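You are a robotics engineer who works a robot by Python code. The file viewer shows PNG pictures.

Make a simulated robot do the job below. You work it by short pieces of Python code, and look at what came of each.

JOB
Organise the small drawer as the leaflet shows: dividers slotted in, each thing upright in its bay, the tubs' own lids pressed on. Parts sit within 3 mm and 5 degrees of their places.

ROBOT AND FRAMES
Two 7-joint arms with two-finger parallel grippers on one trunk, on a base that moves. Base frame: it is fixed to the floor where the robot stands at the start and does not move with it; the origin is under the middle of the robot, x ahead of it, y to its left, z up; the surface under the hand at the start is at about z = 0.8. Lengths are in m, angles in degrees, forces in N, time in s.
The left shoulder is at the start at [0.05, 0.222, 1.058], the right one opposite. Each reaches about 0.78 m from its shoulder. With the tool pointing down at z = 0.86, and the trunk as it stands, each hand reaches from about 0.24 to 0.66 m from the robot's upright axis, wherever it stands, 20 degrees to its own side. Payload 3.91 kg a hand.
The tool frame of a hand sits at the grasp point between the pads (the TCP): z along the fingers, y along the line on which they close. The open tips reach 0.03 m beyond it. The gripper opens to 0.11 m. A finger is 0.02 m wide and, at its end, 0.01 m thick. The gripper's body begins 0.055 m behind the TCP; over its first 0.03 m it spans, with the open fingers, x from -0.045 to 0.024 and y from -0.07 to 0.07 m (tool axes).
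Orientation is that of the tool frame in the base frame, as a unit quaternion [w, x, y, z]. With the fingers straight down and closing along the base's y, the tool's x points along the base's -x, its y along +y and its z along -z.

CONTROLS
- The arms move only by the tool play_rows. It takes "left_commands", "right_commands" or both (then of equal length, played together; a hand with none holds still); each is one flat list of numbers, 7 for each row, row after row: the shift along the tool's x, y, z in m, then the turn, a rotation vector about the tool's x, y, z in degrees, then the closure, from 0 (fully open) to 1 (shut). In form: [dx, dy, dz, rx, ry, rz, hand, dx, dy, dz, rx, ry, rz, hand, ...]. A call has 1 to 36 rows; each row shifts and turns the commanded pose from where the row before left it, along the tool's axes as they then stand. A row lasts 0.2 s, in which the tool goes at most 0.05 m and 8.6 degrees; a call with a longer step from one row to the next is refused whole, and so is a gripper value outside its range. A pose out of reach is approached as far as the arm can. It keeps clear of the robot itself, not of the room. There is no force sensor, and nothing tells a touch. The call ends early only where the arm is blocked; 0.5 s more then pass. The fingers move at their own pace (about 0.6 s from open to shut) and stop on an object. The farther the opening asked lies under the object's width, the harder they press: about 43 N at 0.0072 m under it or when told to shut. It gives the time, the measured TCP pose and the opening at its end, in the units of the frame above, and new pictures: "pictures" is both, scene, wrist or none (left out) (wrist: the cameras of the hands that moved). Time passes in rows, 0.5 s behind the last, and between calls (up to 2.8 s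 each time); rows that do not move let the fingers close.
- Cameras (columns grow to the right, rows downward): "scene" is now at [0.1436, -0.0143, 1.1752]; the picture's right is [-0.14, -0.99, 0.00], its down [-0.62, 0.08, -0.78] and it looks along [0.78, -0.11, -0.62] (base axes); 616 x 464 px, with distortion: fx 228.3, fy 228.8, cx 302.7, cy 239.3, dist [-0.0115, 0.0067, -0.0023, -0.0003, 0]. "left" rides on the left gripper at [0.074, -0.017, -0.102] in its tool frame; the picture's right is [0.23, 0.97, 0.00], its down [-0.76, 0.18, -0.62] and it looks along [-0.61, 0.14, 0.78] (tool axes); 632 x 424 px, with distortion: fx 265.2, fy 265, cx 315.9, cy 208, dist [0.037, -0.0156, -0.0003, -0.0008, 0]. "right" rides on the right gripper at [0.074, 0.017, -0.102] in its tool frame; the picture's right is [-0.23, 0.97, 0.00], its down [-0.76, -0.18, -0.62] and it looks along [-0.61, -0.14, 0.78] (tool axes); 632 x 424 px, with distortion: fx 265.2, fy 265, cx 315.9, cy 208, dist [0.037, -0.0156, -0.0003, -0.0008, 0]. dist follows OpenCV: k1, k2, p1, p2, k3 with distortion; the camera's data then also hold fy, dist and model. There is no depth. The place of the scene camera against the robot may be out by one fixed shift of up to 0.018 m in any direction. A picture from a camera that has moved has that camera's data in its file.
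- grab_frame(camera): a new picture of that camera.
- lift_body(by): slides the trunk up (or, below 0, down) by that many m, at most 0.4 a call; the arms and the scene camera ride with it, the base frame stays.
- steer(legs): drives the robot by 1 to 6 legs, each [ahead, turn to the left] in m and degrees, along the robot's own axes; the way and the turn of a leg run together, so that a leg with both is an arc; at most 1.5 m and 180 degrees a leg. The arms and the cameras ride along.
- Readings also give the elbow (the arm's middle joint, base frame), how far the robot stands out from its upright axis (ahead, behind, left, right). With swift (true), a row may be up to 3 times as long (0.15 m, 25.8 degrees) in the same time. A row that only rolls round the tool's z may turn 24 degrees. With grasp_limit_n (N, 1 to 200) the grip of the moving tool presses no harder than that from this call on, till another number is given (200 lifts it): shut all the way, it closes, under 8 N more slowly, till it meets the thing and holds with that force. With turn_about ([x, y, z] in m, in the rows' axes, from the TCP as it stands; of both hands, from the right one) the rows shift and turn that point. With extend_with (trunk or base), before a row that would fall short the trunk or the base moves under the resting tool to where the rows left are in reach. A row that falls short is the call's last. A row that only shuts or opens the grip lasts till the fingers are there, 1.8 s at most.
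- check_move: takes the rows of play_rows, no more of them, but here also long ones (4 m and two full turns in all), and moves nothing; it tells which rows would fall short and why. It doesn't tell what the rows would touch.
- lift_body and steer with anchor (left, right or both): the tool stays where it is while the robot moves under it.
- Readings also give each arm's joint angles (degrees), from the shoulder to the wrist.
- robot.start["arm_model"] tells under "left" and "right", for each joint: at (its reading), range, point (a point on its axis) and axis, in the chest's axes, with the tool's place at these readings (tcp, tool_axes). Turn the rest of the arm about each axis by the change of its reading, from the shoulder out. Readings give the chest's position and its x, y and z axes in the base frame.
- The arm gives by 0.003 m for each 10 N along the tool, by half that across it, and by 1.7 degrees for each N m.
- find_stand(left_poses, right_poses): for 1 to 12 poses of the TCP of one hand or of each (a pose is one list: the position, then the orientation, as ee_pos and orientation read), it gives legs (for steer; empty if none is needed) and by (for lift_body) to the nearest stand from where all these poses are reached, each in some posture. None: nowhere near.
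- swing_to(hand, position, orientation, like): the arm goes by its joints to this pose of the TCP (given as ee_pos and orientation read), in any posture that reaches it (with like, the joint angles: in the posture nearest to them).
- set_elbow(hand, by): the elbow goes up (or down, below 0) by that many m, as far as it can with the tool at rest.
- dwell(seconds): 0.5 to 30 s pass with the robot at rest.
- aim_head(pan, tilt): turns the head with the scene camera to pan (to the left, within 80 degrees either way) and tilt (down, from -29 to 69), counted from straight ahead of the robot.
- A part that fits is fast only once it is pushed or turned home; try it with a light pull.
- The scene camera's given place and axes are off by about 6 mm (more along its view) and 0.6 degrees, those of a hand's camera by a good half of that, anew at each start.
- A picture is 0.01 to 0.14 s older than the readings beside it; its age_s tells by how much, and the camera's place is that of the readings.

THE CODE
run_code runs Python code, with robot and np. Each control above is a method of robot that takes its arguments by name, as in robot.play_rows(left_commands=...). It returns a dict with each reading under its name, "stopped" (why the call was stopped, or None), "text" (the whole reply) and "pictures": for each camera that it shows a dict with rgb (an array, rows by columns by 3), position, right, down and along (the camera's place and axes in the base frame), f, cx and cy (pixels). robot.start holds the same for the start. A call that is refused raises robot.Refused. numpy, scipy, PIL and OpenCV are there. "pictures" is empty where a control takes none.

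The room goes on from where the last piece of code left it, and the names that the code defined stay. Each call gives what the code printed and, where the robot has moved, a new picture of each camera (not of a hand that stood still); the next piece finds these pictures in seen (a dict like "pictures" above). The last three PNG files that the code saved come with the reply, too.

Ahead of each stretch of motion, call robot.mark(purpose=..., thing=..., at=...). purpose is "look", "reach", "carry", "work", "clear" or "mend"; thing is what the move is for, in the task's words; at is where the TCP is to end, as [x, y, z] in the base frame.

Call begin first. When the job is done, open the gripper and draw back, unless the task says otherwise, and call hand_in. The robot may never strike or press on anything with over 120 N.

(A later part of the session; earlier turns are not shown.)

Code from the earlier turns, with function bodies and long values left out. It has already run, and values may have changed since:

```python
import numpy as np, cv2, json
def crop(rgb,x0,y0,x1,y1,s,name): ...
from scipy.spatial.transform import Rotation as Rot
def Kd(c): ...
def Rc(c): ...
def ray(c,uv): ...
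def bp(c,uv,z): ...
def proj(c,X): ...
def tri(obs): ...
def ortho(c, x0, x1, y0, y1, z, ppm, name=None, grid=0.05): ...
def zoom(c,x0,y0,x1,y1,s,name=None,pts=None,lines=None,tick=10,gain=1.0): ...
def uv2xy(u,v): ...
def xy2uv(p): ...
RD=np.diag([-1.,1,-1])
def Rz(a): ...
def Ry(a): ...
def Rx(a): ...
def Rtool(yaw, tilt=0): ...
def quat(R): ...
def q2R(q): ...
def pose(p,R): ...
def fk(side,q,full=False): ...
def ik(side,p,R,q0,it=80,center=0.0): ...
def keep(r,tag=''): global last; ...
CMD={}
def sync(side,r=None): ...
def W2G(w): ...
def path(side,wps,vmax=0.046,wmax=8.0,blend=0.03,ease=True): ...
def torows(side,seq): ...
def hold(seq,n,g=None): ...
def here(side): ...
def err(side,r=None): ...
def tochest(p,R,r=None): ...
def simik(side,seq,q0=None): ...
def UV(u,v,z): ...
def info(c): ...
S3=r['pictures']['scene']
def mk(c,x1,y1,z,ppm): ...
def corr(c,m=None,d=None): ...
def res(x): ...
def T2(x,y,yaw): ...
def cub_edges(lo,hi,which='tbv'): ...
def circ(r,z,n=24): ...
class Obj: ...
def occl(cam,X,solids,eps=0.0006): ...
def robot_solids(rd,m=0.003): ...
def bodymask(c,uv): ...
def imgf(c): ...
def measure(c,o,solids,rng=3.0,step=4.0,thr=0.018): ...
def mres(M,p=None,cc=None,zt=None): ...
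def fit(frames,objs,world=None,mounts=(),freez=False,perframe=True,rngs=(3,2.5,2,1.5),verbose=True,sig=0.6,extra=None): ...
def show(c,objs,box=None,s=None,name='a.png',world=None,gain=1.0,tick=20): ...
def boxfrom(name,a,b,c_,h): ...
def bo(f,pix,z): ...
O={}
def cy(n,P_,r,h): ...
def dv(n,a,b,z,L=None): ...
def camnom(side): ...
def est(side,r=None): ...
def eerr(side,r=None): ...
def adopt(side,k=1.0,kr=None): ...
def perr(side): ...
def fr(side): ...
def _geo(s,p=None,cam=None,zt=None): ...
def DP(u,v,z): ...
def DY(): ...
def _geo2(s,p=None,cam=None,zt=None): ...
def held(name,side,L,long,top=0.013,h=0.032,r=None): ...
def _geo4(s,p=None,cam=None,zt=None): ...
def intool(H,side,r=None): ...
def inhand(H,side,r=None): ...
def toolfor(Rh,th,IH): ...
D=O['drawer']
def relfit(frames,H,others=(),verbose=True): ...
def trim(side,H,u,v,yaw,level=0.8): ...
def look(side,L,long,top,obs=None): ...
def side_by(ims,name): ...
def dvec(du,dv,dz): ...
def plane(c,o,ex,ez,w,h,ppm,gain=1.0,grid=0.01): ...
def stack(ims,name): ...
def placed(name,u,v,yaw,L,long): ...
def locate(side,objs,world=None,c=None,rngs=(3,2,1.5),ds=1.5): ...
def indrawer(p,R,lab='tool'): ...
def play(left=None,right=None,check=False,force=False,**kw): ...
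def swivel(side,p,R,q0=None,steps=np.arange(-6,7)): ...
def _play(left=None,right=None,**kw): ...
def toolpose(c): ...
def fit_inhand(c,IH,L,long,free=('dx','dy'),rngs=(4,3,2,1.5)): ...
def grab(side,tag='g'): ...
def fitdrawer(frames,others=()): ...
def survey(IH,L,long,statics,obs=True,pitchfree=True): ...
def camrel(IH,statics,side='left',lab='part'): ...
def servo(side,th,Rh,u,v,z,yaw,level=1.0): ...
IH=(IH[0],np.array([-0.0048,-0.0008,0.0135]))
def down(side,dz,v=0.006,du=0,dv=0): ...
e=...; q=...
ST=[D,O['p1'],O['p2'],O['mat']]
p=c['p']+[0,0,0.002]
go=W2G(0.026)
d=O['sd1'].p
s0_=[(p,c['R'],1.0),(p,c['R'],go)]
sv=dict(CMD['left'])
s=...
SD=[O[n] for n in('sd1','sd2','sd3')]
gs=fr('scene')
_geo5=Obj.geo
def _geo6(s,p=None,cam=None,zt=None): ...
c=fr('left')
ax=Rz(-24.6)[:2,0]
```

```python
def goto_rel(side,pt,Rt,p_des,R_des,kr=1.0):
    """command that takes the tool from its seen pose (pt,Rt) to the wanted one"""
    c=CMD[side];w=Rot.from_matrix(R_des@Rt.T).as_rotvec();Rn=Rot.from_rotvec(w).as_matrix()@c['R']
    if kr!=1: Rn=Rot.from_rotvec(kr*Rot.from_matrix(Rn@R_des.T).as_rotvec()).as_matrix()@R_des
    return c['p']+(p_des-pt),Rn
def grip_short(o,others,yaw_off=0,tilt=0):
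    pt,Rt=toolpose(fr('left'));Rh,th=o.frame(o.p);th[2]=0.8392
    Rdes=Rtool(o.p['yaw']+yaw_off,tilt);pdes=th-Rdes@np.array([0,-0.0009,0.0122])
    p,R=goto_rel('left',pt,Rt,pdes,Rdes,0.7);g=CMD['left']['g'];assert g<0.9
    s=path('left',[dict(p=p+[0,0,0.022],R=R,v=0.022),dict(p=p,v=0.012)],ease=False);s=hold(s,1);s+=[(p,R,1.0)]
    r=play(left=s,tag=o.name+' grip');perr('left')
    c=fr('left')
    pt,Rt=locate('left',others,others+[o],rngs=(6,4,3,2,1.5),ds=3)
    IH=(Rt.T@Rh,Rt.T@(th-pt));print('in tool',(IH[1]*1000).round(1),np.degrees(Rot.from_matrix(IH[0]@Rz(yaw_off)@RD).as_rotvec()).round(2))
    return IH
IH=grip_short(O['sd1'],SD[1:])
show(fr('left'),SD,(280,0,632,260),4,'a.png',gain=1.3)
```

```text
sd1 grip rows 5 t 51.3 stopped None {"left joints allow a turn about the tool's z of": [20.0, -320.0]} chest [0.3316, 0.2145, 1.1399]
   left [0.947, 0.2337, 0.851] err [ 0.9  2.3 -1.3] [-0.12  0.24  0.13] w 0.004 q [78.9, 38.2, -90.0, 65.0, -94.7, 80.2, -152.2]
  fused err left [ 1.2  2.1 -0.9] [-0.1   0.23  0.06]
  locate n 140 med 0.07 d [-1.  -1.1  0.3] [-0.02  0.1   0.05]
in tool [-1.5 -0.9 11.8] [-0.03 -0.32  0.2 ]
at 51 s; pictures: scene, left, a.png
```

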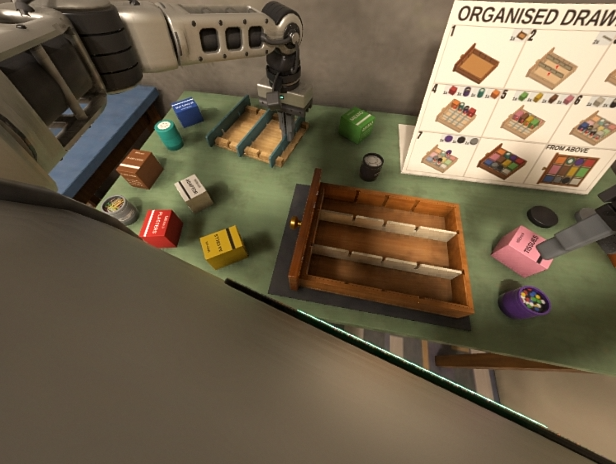

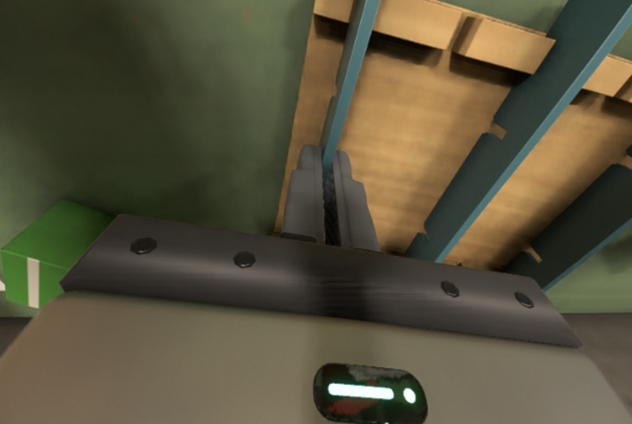

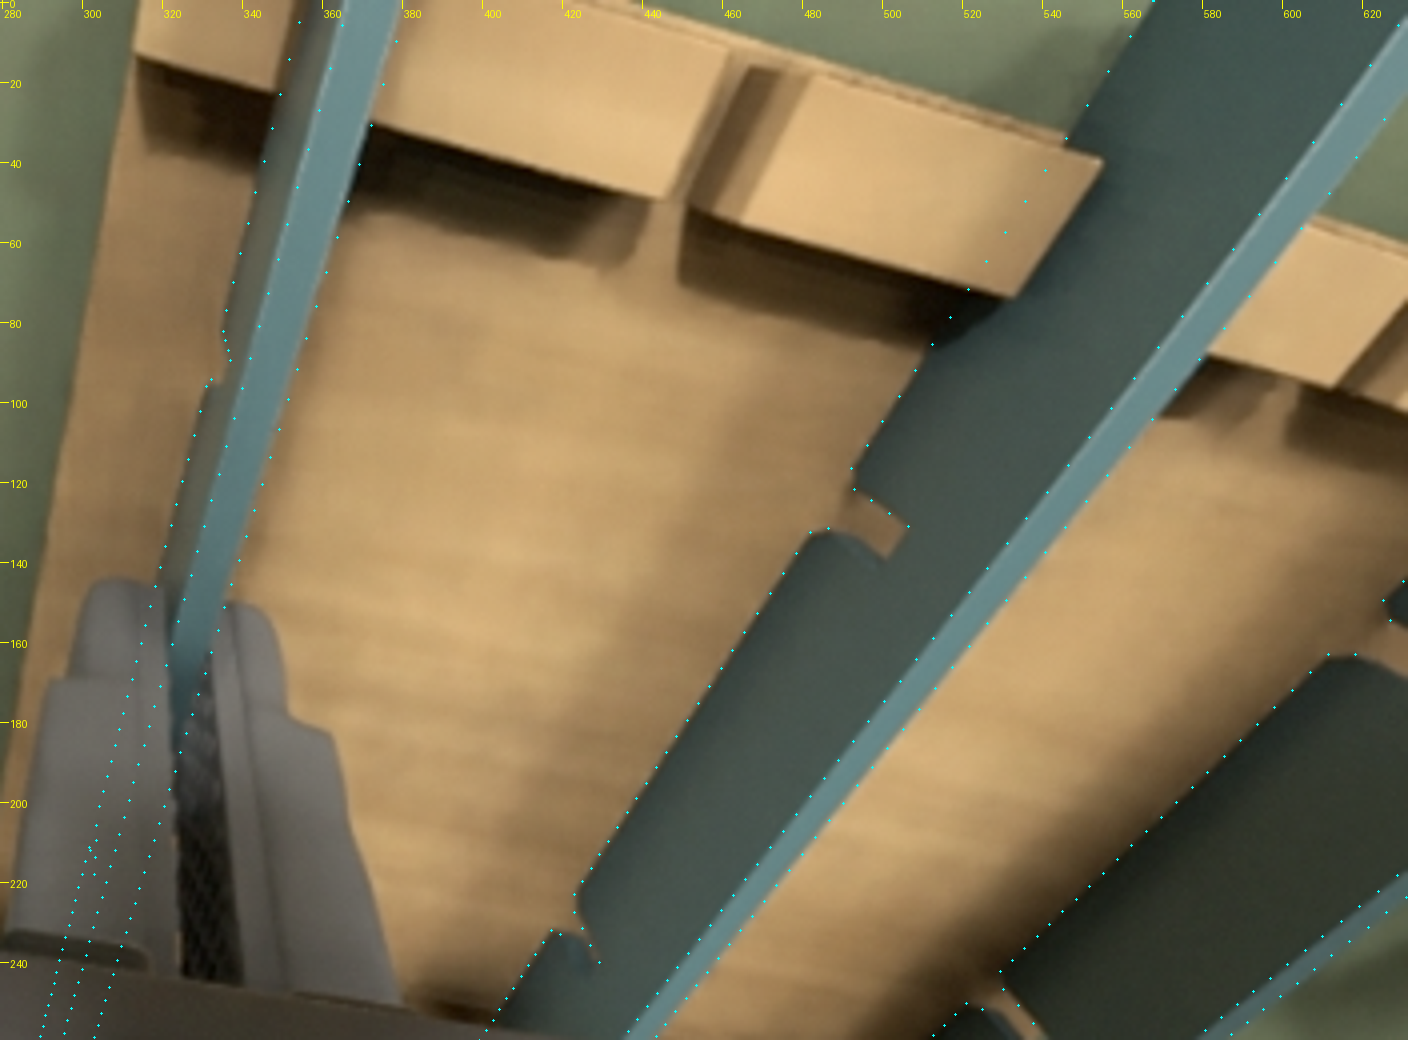

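```python
def carry_short(IH,v,yaw=0,right=None,via_yaw=None):
    p0=CMD['left']['p'];R0_=CMD['left']['R']
    p,R=toolfor(Rz(DY()+yaw),DP(0,v,0.8477+0.031+0.008),IH)
    s=path('left',[dict(p=p0+[0,0,0.035],v=0.02),dict(p=p0+[-0.01,-0.003,0.105]),dict(p=p+[0,0,0.065],R=R)])
    s=hold(s,1)+[(p+[0,0,z],R,1.0) for z in(0.045,0.022,0.007,0,0)]
    robot.mark(purpose="carry",thing="short divider",at=list(DP(0,v,0.856)))
    return play(left=s,right=right,tag='sd above')
IH=(Rot.from_rotvec([0,np.radians(-0.3),0]).as_matrix()@RD,np.array([-0.0015,-0.0009,0.0118]))
adopt('left',0.7,0.5);adopt('right',0.3,0.3)
sr=path('right',[dict(p=[0.515,-0.245,0.99],R=Rtool(-25),v=0.03)])
r=carry_short(IH,-0.0611,right=sr);perr('left')
q,e,th,Rh=camrel(IH,ST)
def heldobj(th,Rh,L=0.205):
    H=held('h','left',L,False);e=Rot.from_matrix(Rh).as_euler('ZYX',degrees=True);H.p.update(x=th[0],y=th[1],z=th[2],yaw=e[0],pitch=e[1],roll=e[2],h=0.031);H.notch=True;H.which='tv';return H
H=heldobj(th,Rh)
gs=fr('scene');gs['mask']=S3['mask'];gs['d']=S3['d'].copy();gr=fr('right');locate('right',ST,ST+[H],rngs=(5,3,2,1.5),ds=3)
show(fr('left'),ST+[H],(60,0,632,260),2.6,'a.png',gain=1.4);show(gs,ST+[H],(330,150,490,320),6,'b.png',gain=1.3);show(gr,ST+[H],(400,0,632,240),4.4,'c.png',gain=1.5)
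```

```text
sd above rows 19 t 55.6 stopped None {"left joints allow a turn about the tool's z of": [90.0, -250.0], "right joints allow a turn about the tool's z of": [310.0, -30.0]} chest [0.3309, 0.213, 1.137]
   left [0.623, -0.0151, 0.8988] err [0.8 2.1 0.3] [ 0.17 -0.32  0.13] w 0.004 q [85.6, 0.0, -94.3, 90.4, -94.4, 85.8, -76.4]
   right [0.5162, -0.2457, 0.9902] err [ 1.2 -0.7  0.2] [0.27 0.17 0.04] w 0.0701 q [110.9, 77.2, -104.6, 117.8, -83.0, 93.0, -139.9]
  fused err left [0.5 1.7 0.5] [ 0.16 -0.3   0.07]
  locate n 452 med 0.18 d [ 1.1 -0.1 -0.1] [-0.23 -0.24  0.01]
   part in drawer: u,v,z [ 2.000e-01 -5.940e+01  8.877e+02] yaw,pitch,roll [-0.14 -0.51  0.09]
  locate n 212 med 0.26 d [-1.1 -0.7 -1.7] [-0.03  0.04  0.09]
at 56 s; pictures: scene, right, left, a.png, b.png, c.png
```

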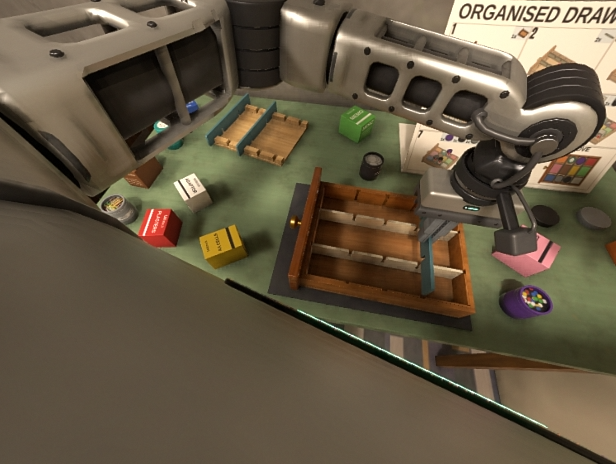

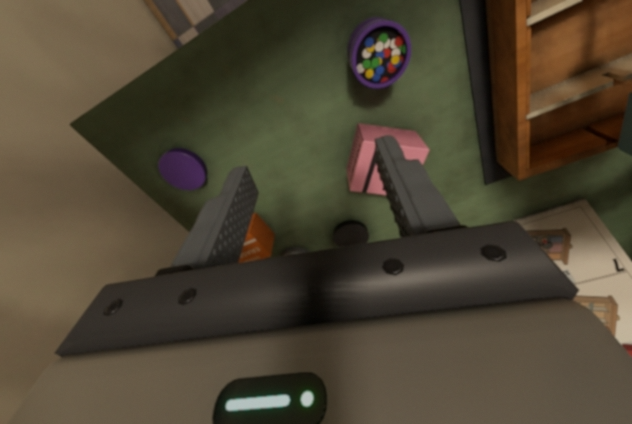

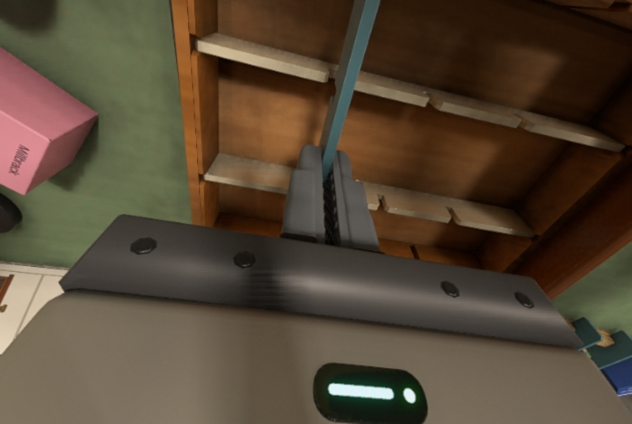

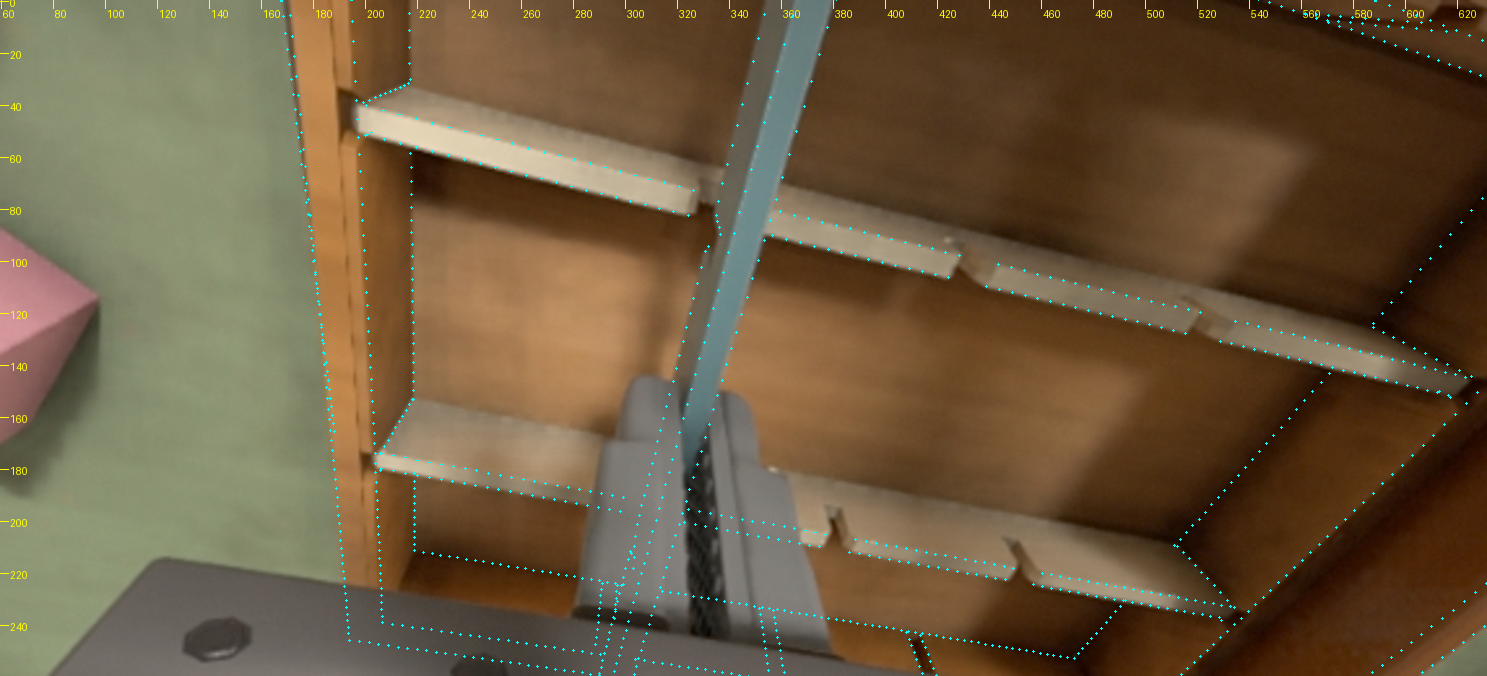

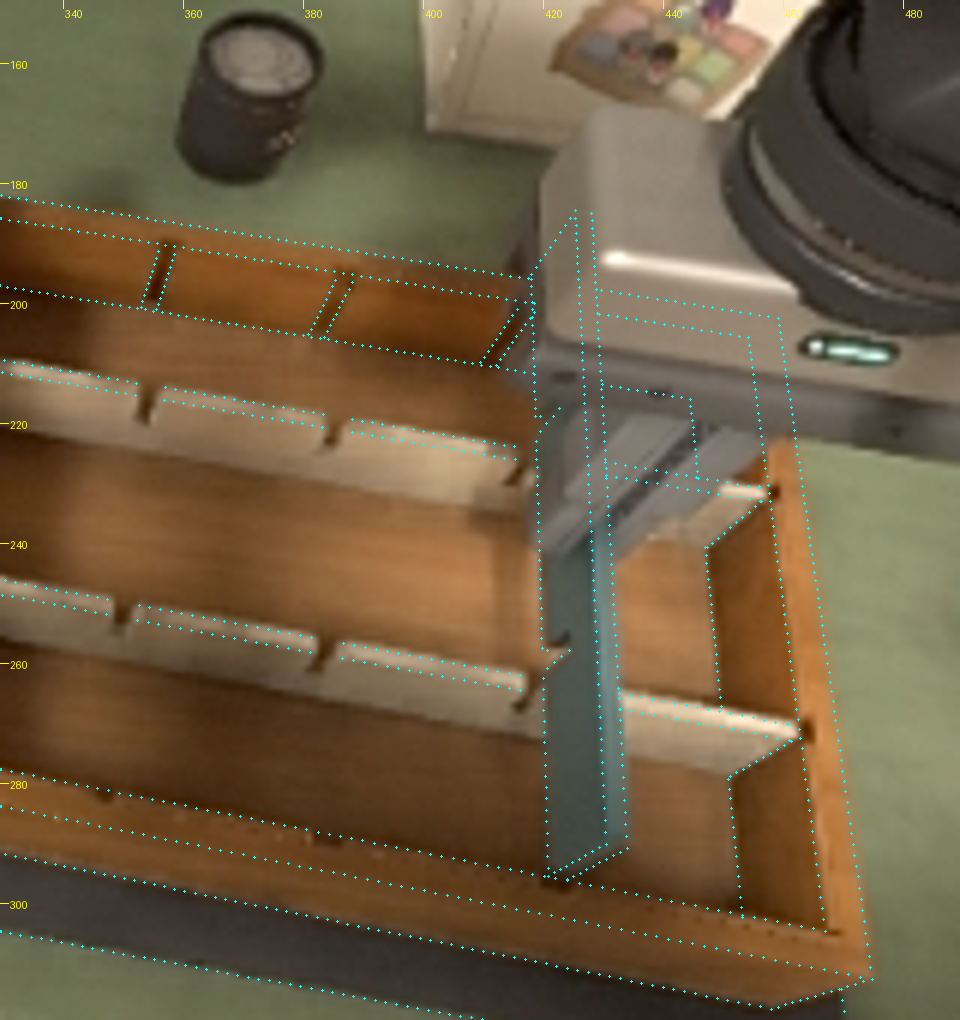

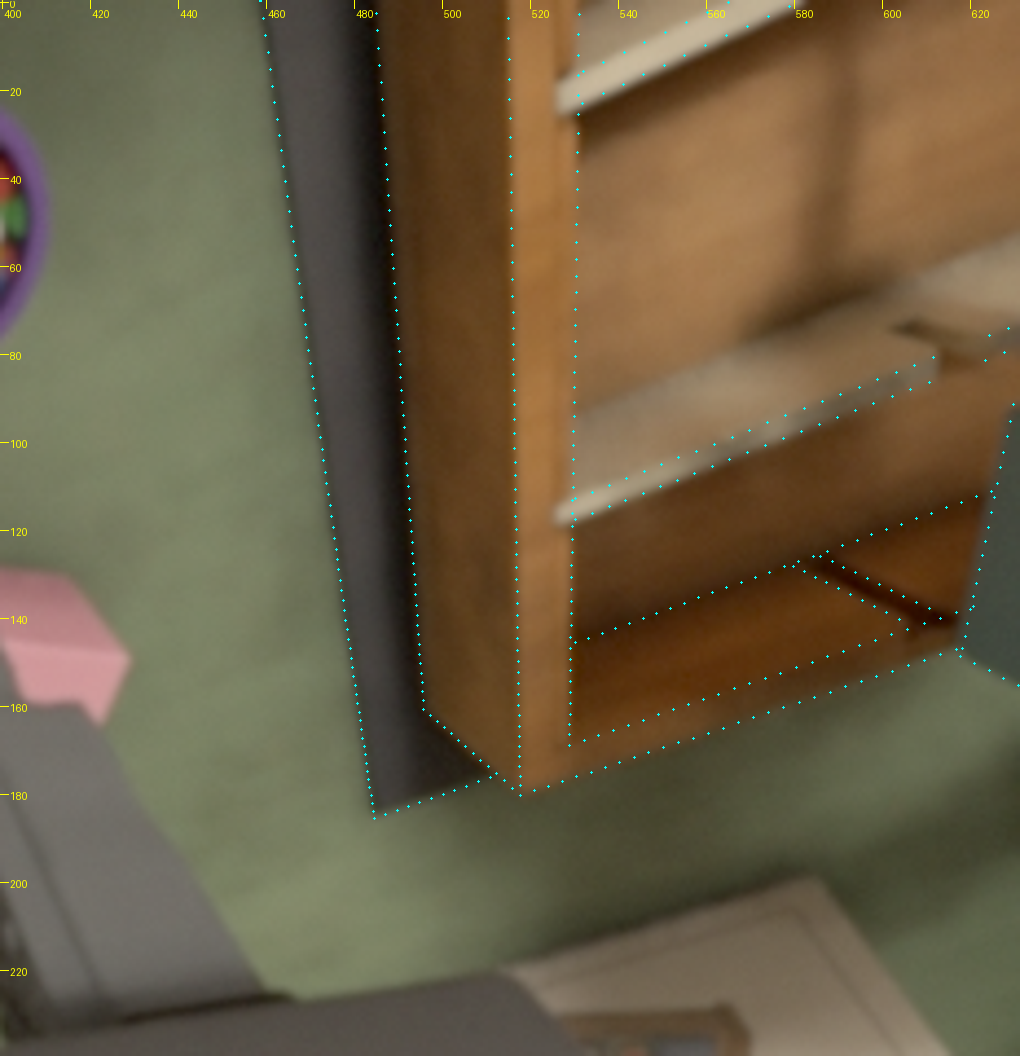

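```python
c=fr('left');c['world']=ST+[H]
for n in('p1','p2'):O[n].fixed|={'yaw','zt'}
fit([c],[O['p1'],O['p2']],perframe=False,rngs=(2.5,2,1.5))
p,R=servo('left',th,Rh,0,-0.0611,0.8812,-0.08,0.7)
r=play(left=[(p+[0,0,0.003],R,1.0),(p,R,1.0)],tag='sd1 trim');perr('left')
q,e,th,Rh=camrel(IH,ST)
```

```text
p1 u=40.4(0.1) v=0.6(0.6) n 97 med 0.12
p2 u=-40.5(0.0) v=0.1(0.3) n 193 med 0.11
sd1 trim rows 2 t 56.3 stopped None {"left joints allow a turn about the tool's z of": [90.0, -250.0]} chest [0.3309, 0.213, 1.137]
   left [0.6215, -0.0187, 0.8916] err [-0.2  0.2 -0.4] [ 0.11  0.02 -0.29] w 0.004 q [84.8, -0.5, -94.8, 89.4, -94.7, 85.1, -77.0]
  fused err left [0.5 0.2 0. ] [ 0.09 -0.03 -0.23]
  locate n 442 med 0.15 d [ 0.7 -1.2 -0.8] [-0.15 -0.16 -0.02]
   part in drawer: u,v,z [-1.000e-01 -6.210e+01  8.809e+02] yaw,pitch,roll [-0.18  0.12 -0.07]
at 56 s; pictures: scene, left
```

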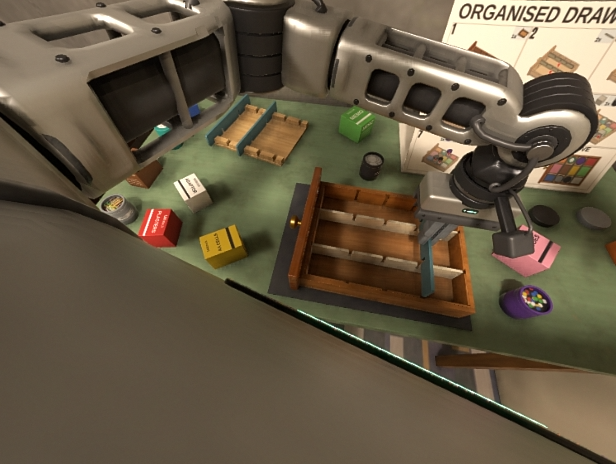

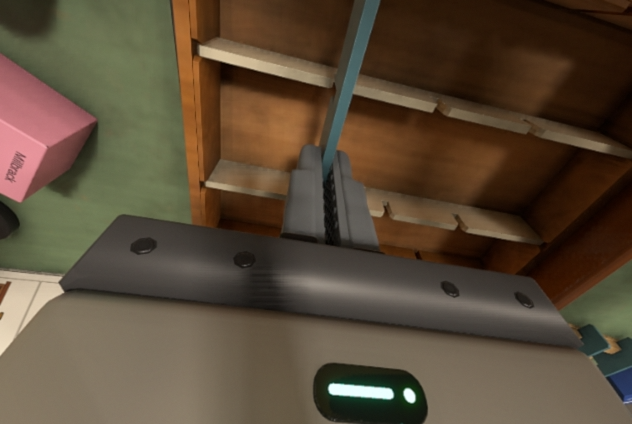

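```python
def enter(dv,du=0,dyaw=0,dz=0.012,tag='in'):
    c=CMD['left'];p=c['p']+dvec(du,dv,0);R=Rz(dyaw)@c['R']
    s=[(p+[0,0,-0.001],R,1.0)]+[(p+[0,0,-z],R,1.0) for z in(0.005,0.009,dz)]
    r=play(left=s,tag=tag);perr('left');return r
robot.mark(purpose="work",thing="short divider",at=list(DP(0,-0.0611,0.855)))
r=enter(0.0009,0,0.08)
q,e,th,Rh=camrel(IH,ST)
```

```text
in rows 4 t 57.4 stopped None {"left joints allow a turn about the tool's z of": [90.0, -250.0]} chest [0.3308, 0.213, 1.137]
   left [0.6219, -0.0183, 0.8788] err [-0.  -0.3 -1.2] [ 0.11  0.02 -0.26] w 0.004 q [83.5, -0.4, -96.0, 89.2, -95.9, 83.9, -77.0]
  fused err left [-0.7 -0.1 -0.8] [ 0.14 -0.06 -0.25]
  locate n 398 med 0.13 d [1. 0. 1.] [-0.13 -0.16 -0.07]
   part in drawer: u,v,z [-7.000e-01 -6.120e+01  8.674e+02] yaw,pitch,roll [-0.15  0.09  0.  ]
at 57 s; pictures: scene, left
```

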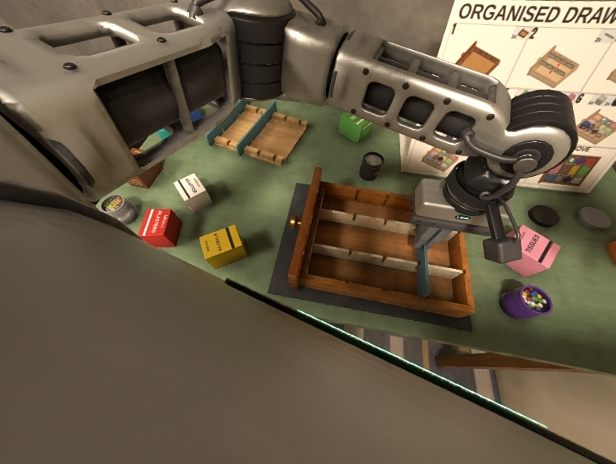

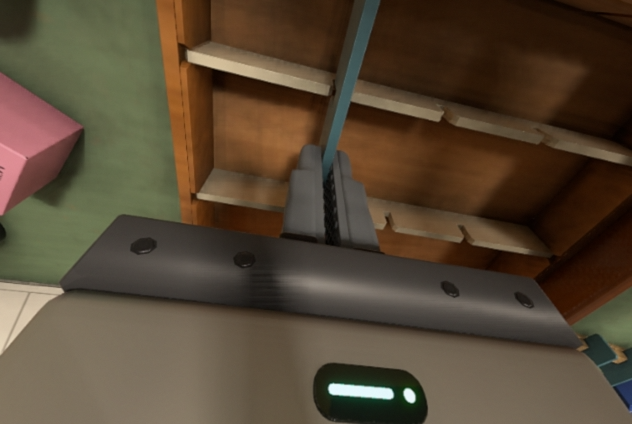

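```python
def finish(q,du=0,dv=0):
    z1=0.8535;e0=eerr('left')[0][2]
    r=play(left=down('left',q[2]-z1,0.007,du,dv),tag='mid');perr('left')
    q,e,th,Rh=camrel(IH,ST)
    if q[2]-z1>0.002 or abs(e[1])>0.6: print('HELD UP');return False
    r=play(left=hold(down('left',q[2]-0.8428+0.003,0.006),1),tag='down');perr('left')
    q,e,th,Rh=camrel(IH,ST);return True
ok=finish(q,du=0.0006)
```

```text
mid rows 2 t 58.2 stopped None {"left joints allow a turn about the tool's z of": [90.0, -260.0]} chest [0.3304, 0.2132, 1.137]
   left [0.6208, -0.018, 0.8649] err [-1.7  0.1 -1.2] [ 0.11  0.02 -0.26] w 0.004 q [82.3, -0.7, -97.1, 88.3, -97.0, 82.7, -77.3]
  fused err left [-0.9  0.1 -0.7] [ 0.06 -0.06 -0.24]
  locate n 301 med 0.12 d [ 1.  -0.6 -0.9] [-0.02 -0.13  0.06]
   part in drawer: u,v,z [-7.000e-01 -6.150e+01  8.545e+02] yaw,pitch,roll [-0.2   0.19 -0.08]
down rows 4 t 59.1 stopped None {"left joints allow a turn about the tool's z of": [90.0, -270.0]} chest [0.3303, 0.2146, 1.1369]
   left [0.621, -0.0184, 0.8566] err [-1.5 -0.3  5.2] [-0.04 -0.31 -0.26] w 0.004 q [81.3, -1.0, -98.1, 87.6, -98.0, 81.8, -77.5]
  fused err left [-1.8 -0.5  4.6] [ 0.01 -0.32 -0.26]
  locate n 277 med 0.13 d [1.8 1.  0.2] [-0.04 -0.18 -0.01]
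   part in drawer: u,v,z [-7.00e-01 -6.14e+01  8.44e+02] yaw,pitch,roll [-0.22 -0.03 -0.07]
at 59 s; pictures: scene, left
```

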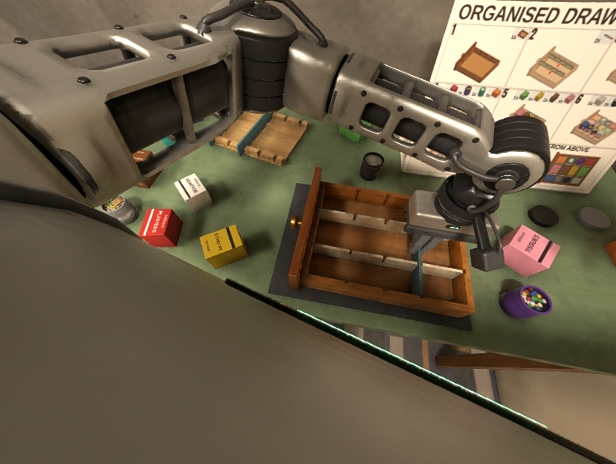

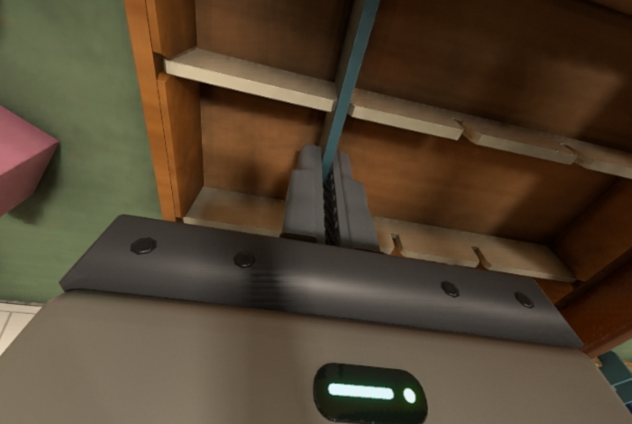

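```python
def frompose(side,p,R,g,wps,**kw):
    sv=CMD[side];CMD[side]=dict(p=np.array(p),R=R,g=g);s=path(side,wps,**kw);CMD[side]=sv;return s
O['s1']=placed('s1',0,-0.0612,0,0.205,False);O['s1'].p['zt']=0.843;ST.append(O['s1'])
def release_to(wps,up=0.003,w=0.026):
    c=CMD['left'];p=c['p']+[0,0,up];go=W2G(w)
    return hold([(p,c['R'],1.0),(p,c['R'],go)]+frompose('left',p,c['R'],go,[dict(p=p+[0,0,0.05],v=0.035)]+wps),1)
d=O['sd2'].p
robot.mark(purpose="reach",thing="second short divider",at=[d['x'],d['y'],0.851])
s=release_to([dict(p=DP(0.04,0.0,0.96)),dict(p=[0.94,0.28,0.95],R=Rtool(-22)),dict(p=[d['x']-0.002,d['y'],0.893],R=Rtool(d['yaw']))])
r=play(left=s,tag='sd2 hover');perr('left')
SD=[O['sd2'],O['sd3']];locate('left',SD,rngs=(6,4,3,2,1.5),ds=3)
show(fr('left'),SD,(280,0,632,260),3,'a.png');gs=fr('scene');gs['d']=S3['d'].copy();show(gs,ST,(280,150,490,320),5,'b.png',gain=1.3)
```

```text
sd2 hover rows 18 t 63.2 stopped None {"left joints allow a turn about the tool's z of": [0.0, -330.0]} chest [0.3308, 0.2134, 1.1358]
   left [0.9834, 0.3129, 0.8916] err [-0.   0.  -1.4] [-0.09  0.14  0.04] w 0.0259 q [84.7, 46.2, -91.5, 61.4, -90.3, 83.5, -164.2]
  fused err left [ 0.   0.2 -0.7] [-0.16  0.11  0.1 ]
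  locate n 196 med 0.1 d [-1.3 -1.3  0. ] [ 0.06 -0.04  0.13]
at 63 s; pictures: scene, left, a.png, b.png
```

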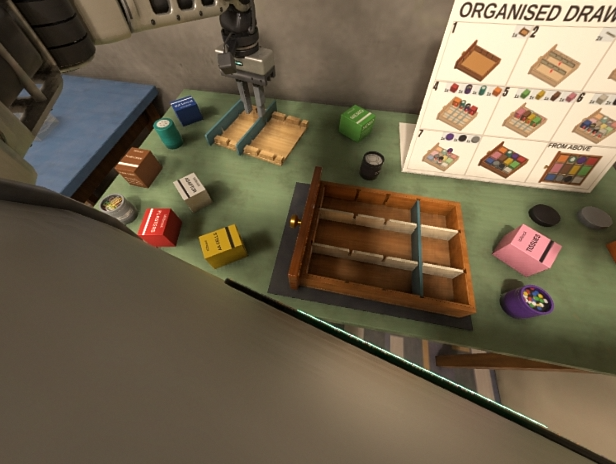

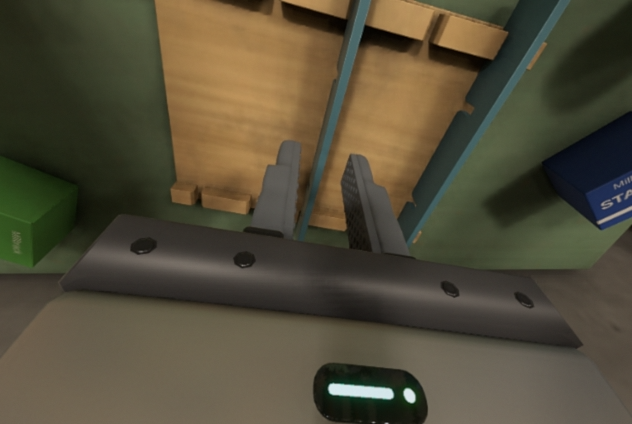

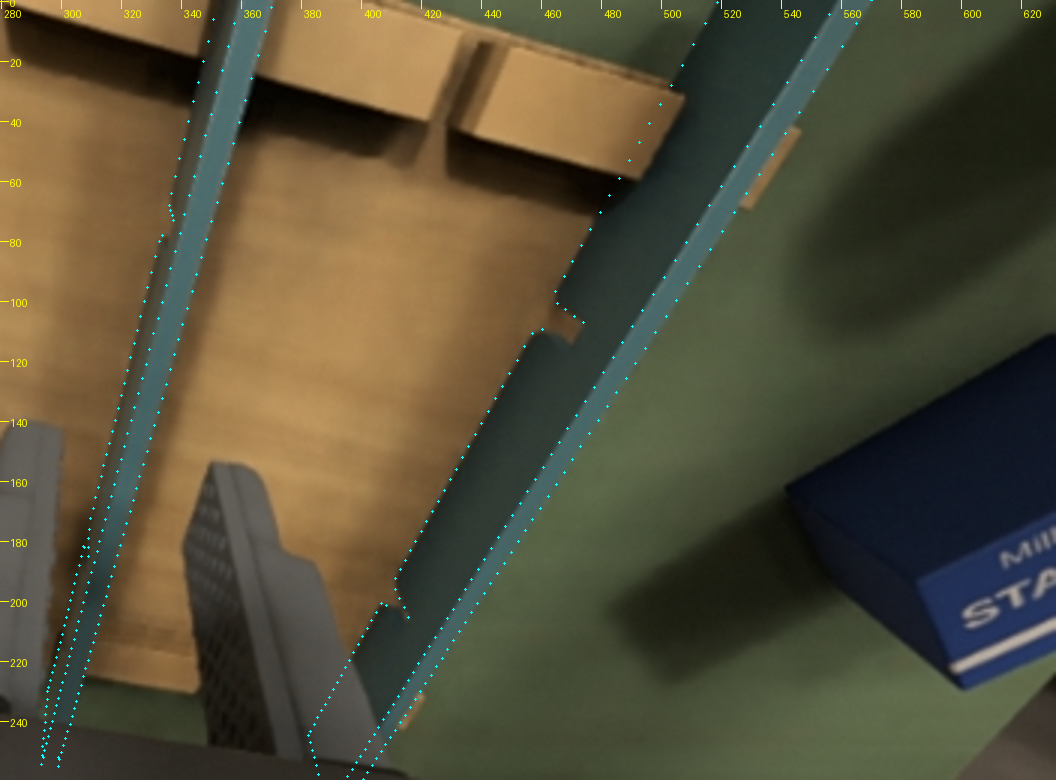

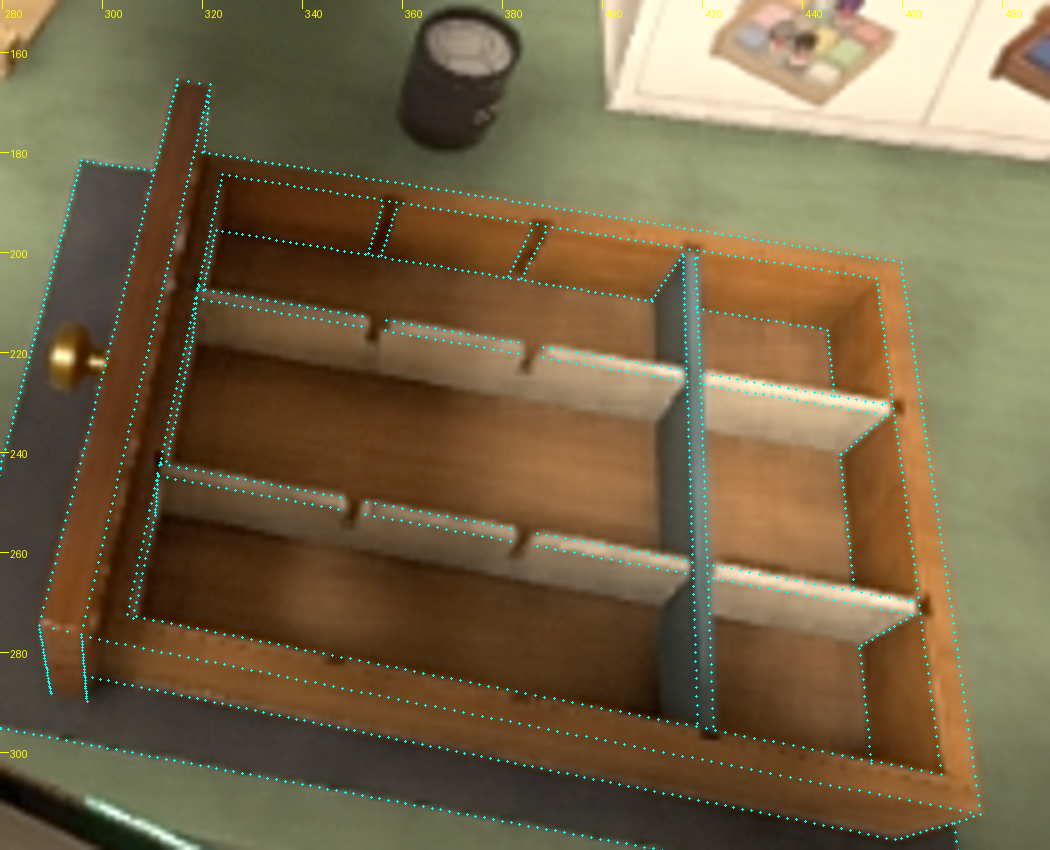

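```python
IH=grip_short(O['sd2'],SD)
gp=fr('left')
show(gp,SD,(280,0,632,260),3,'b.png',gain=1.3)
assert last['left_width']<0.005 and abs(IH[1][1]+0.0009)<0.0006
py=np.degrees(Rot.from_matrix(IH[0]@RD).as_rotvec())[1]
IH=(Rot.from_rotvec([0,np.radians(py),0]).as_matrix()@RD,np.array([IH[1][0]-0.0003,-0.0009,IH[1][2]]))
adopt('left',0.7,0.5)
r=carry_short(IH,0.0);perr('left')
q,e,th,Rh=camrel(IH,ST);H=heldobj(th,Rh)
show(fr('left'),ST+[H],(60,0,632,260),2.6,'a.png',gain=1.4)
```

```text
sd2 grip rows 5 t 64.7 stopped None {"left joints allow a turn about the tool's z of": [0.0, -330.0]} chest [0.3308, 0.2134, 1.1358]
   left [0.9877, 0.3147, 0.8525] err [0.7 0.1 0.2] [-0.14 -0.03 -0.04] w 0.0038 q [80.5, 44.1, -92.1, 57.4, -91.2, 79.0, -166.1]
  fused err left [ 0.5 -1.1 -0.5] [-0.09 -0.06 -0.08]
  locate n 162 med 0.09 d [ 0.8 -0.  -0.9] [0.04 0.04 0.03]
in tool [ 1.2 -1.2 12.5] [ 0.18  0.09 -0.16]
sd above rows 20 t 69.0 stopped None {"left joints allow a turn about the tool's z of": [90.0, -250.0]} chest [0.3299, 0.2136, 1.1389]
   left [0.6359, 0.043, 0.8996] err [-1.3  1.   0.4] [ 0.01 -0.03  0.  ] w 0.0037 q [85.2, 11.6, -94.7, 104.1, -96.0, 85.7, -74.3]
  fused err left [-1.4  1.   0.2] [ 0.02 -0.03  0.  ]
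  locate n 507 med 0.17 d [1.7 0.5 1.2] [ 0.03 -0.18  0.08]
   part in drawer: u,v,z [-8.000e-01  2.300e+00  8.861e+02] yaw,pitch,roll [-0.18 -0.02 -0.05]
at 69 s; pictures: scene, left, b.png, a.png
```

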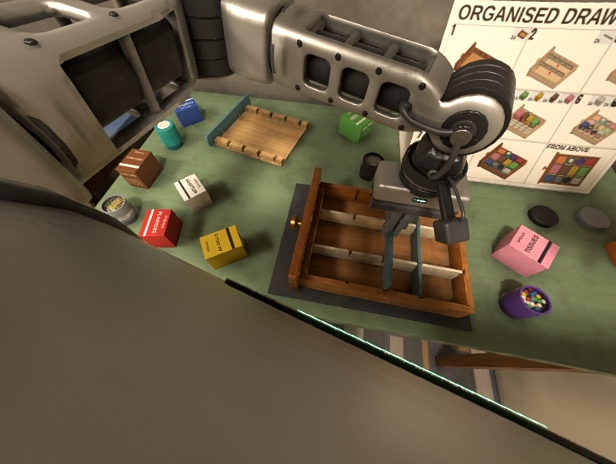

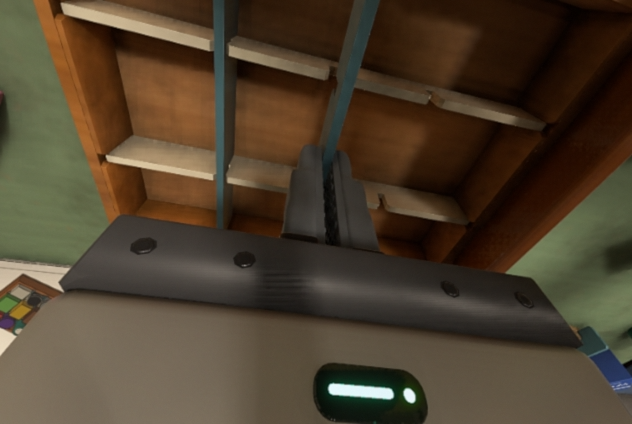

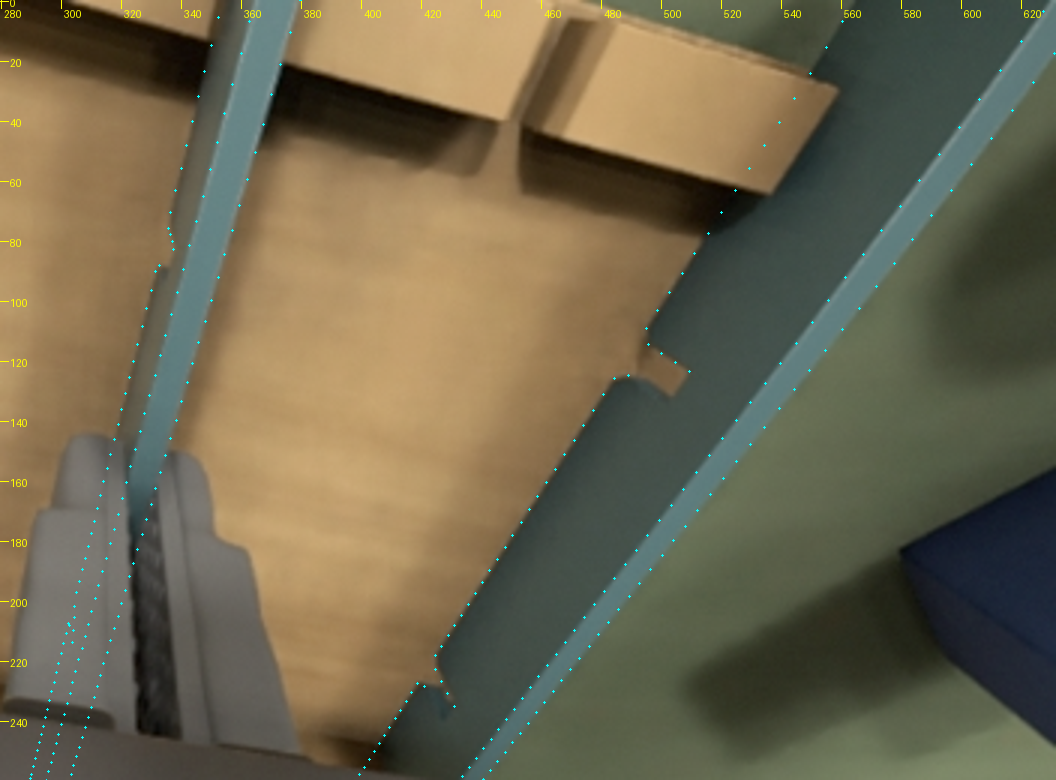

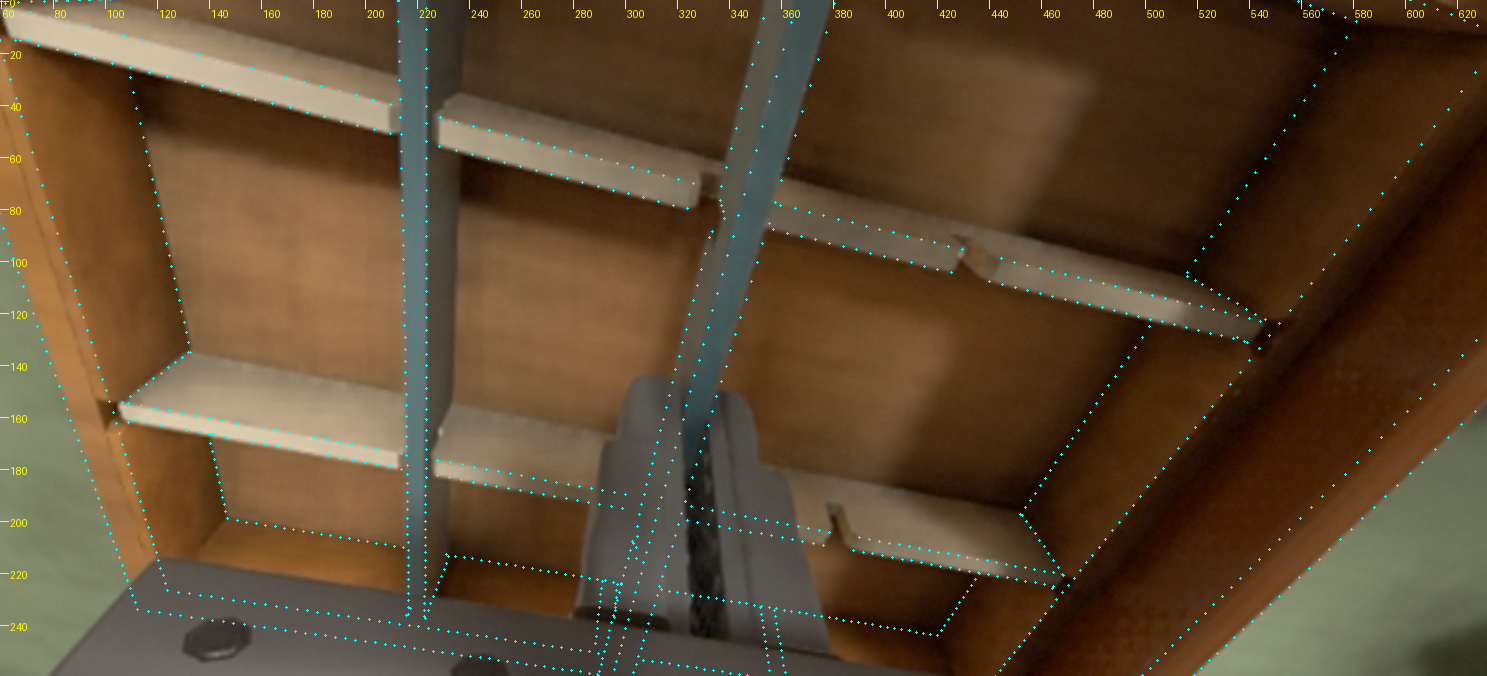

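```python
def insert_short(q,e,th,Rh,v,yaw0=0):
    p,R=servo('left',th,Rh,-0.0002,v+0.15*(q[1]-v),0.8812,yaw0-0.12,0.6)
    r=play(left=[(p+[0,0,0.003],R,1.0),(p,R,1.0)],tag='trim')
    q,e,th,Rh=camrel(IH,ST)
    dv=v-0.0001-q[1];du=-0.0002-q[0];dy=((yaw0-0.12-e[0])+180)%360-180
    assert abs(dv)<0.0016 and abs(du)<0.0016 and abs(dy)<0.4
    robot.mark(purpose="work",thing="short divider",at=list(DP(0,v,0.855)))
    enter(dv*0.9,du*0.9,dy*0.8);z0=q[2]
    q,e,th,Rh=camrel(IH,ST)
    if q[2]-(z0-0.012)>0.0018 or abs(e[1])>0.6: print('HELD UP at entry');return False
    return finish(q,du=0.7*(-0.0002-q[0]),dv=0.5*(v-q[1]))
ok=insert_short(q,e,th,Rh,0.0)
```

```text
trim rows 2 t 69.8 stopped None {"left joints allow a turn about the tool's z of": [90.0, -250.0]} chest [0.3299, 0.2136, 1.1389]
   left [0.6363, 0.0421, 0.8935] err [-1.2  2.1 -0.7] [-0.03 -0.03 -0.05] w 0.0037 q [84.8, 11.2, -95.1, 103.5, -96.5, 85.3, -74.4]
  locate n 499 med 0.18 d [ 1.1 -0.9  0. ] [ 0.07 -0.14  0.08]
   part in drawer: u,v,z [-8.000e-01 -1.000e-01  8.809e+02] yaw,pitch,roll [-0.15  0.05 -0.06]
in rows 4 t 71.0 stopped None {"left joints allow a turn about the tool's z of": [90.0, -260.0]} chest [0.3302, 0.2137, 1.1388]
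   left [0.6368, 0.041, 0.8819] err [-1.2  1.1 -0.3] [0.33 0.05 0.05] w 0.0037 q [83.7, 10.8, -96.2, 102.7, -97.6, 84.5, -74.5]
  fused err left [-1.5  0.3 -0.8] [0.34 0.07 0.06]
  locate n 509 med 0.17 d [ 2.9  0.9 -0.3] [-0.03 -0.18  0.07]
   part in drawer: u,v,z [-5.000e-01 -1.000e-01  8.694e+02] yaw,pitch,roll [-0.02  0.13  0.27]
mid rows 3 t 71.9 stopped None {"left joints allow a turn about the tool's z of": [90.0, -260.0]} chest [0.3298, 0.2138, 1.1389]
   left [0.6358, 0.0417, 0.8663] err [-2.4  1.8 -0.1] [0.22 0.17 0.16] w 0.0037 q [82.1, 10.8, -97.5, 101.9, -99.4, 83.0, -74.8]
  fused err left [-1.6  1.5 -0.2] [0.23 0.07 0.07]
  locate n 479 med 0.15 d [ 1.3 -0.1 -0.3] [ 0.27 -0.14 -0.04]
   part in drawer: u,v,z [-4.000e-01 -0.000e+00  8.535e+02] yaw,pitch,roll [0.   0.25 0.08]
down rows 4 t 72.7 stopped None {"left joints allow a turn about the tool's z of": [90.0, -260.0]} chest [0.3288, 0.2139, 1.1391]
   left [0.6386, 0.0416, 0.8574] err [0.4 1.7 4.7] [0.28 0.74 0.05] w 0.0037 q [81.1, 10.7, -98.1, 100.7, -99.7, 82.2, -75.7]
  fused err left [0.2 1.3 4.6] [0.34 0.74 0.06]
  locate n 416 med 0.12 d [ 1.3 -0.5 -0.2] [ 0.16 -0.17 -0.  ]
   part in drawer: u,v,z [ 1.000e-01 -0.000e+00  8.445e+02] yaw,pitch,roll [0.04 0.94 0.09]
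at 73 s; pictures: scene, left
```

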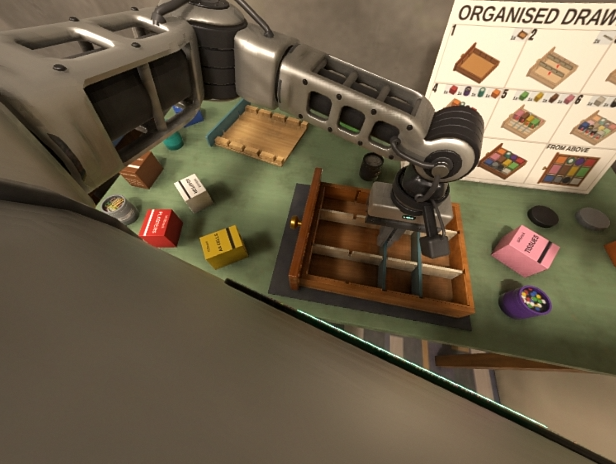

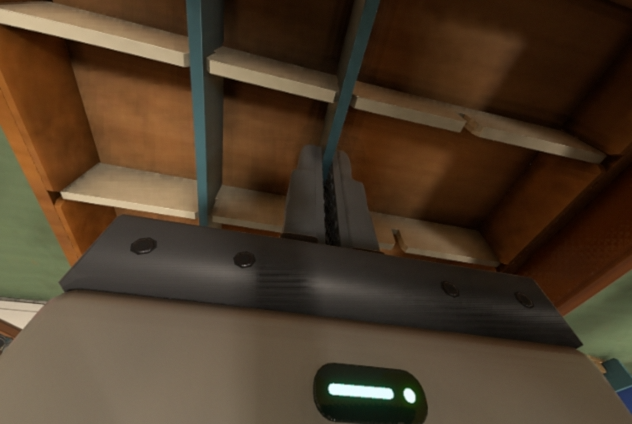

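```python
O['s2']=placed('s2',0,0,0,0.205,False);O['s2'].p['zt']=0.843
c=fr('left');gs=fr('scene');gs['d']=S3['d'].copy()
show(c,ST+[O['s2']],(170,0,420,200),5.5,'a.png',gain=1.5);side_by([zoom(gs,365,225,435,305,10,gain=1.6),show(gs,ST+[O['s2']],(365,225,435,305),10,None,gain=1.6)],'b.png')
```

```text
at 73 s; pictures: a.png, b.png
```

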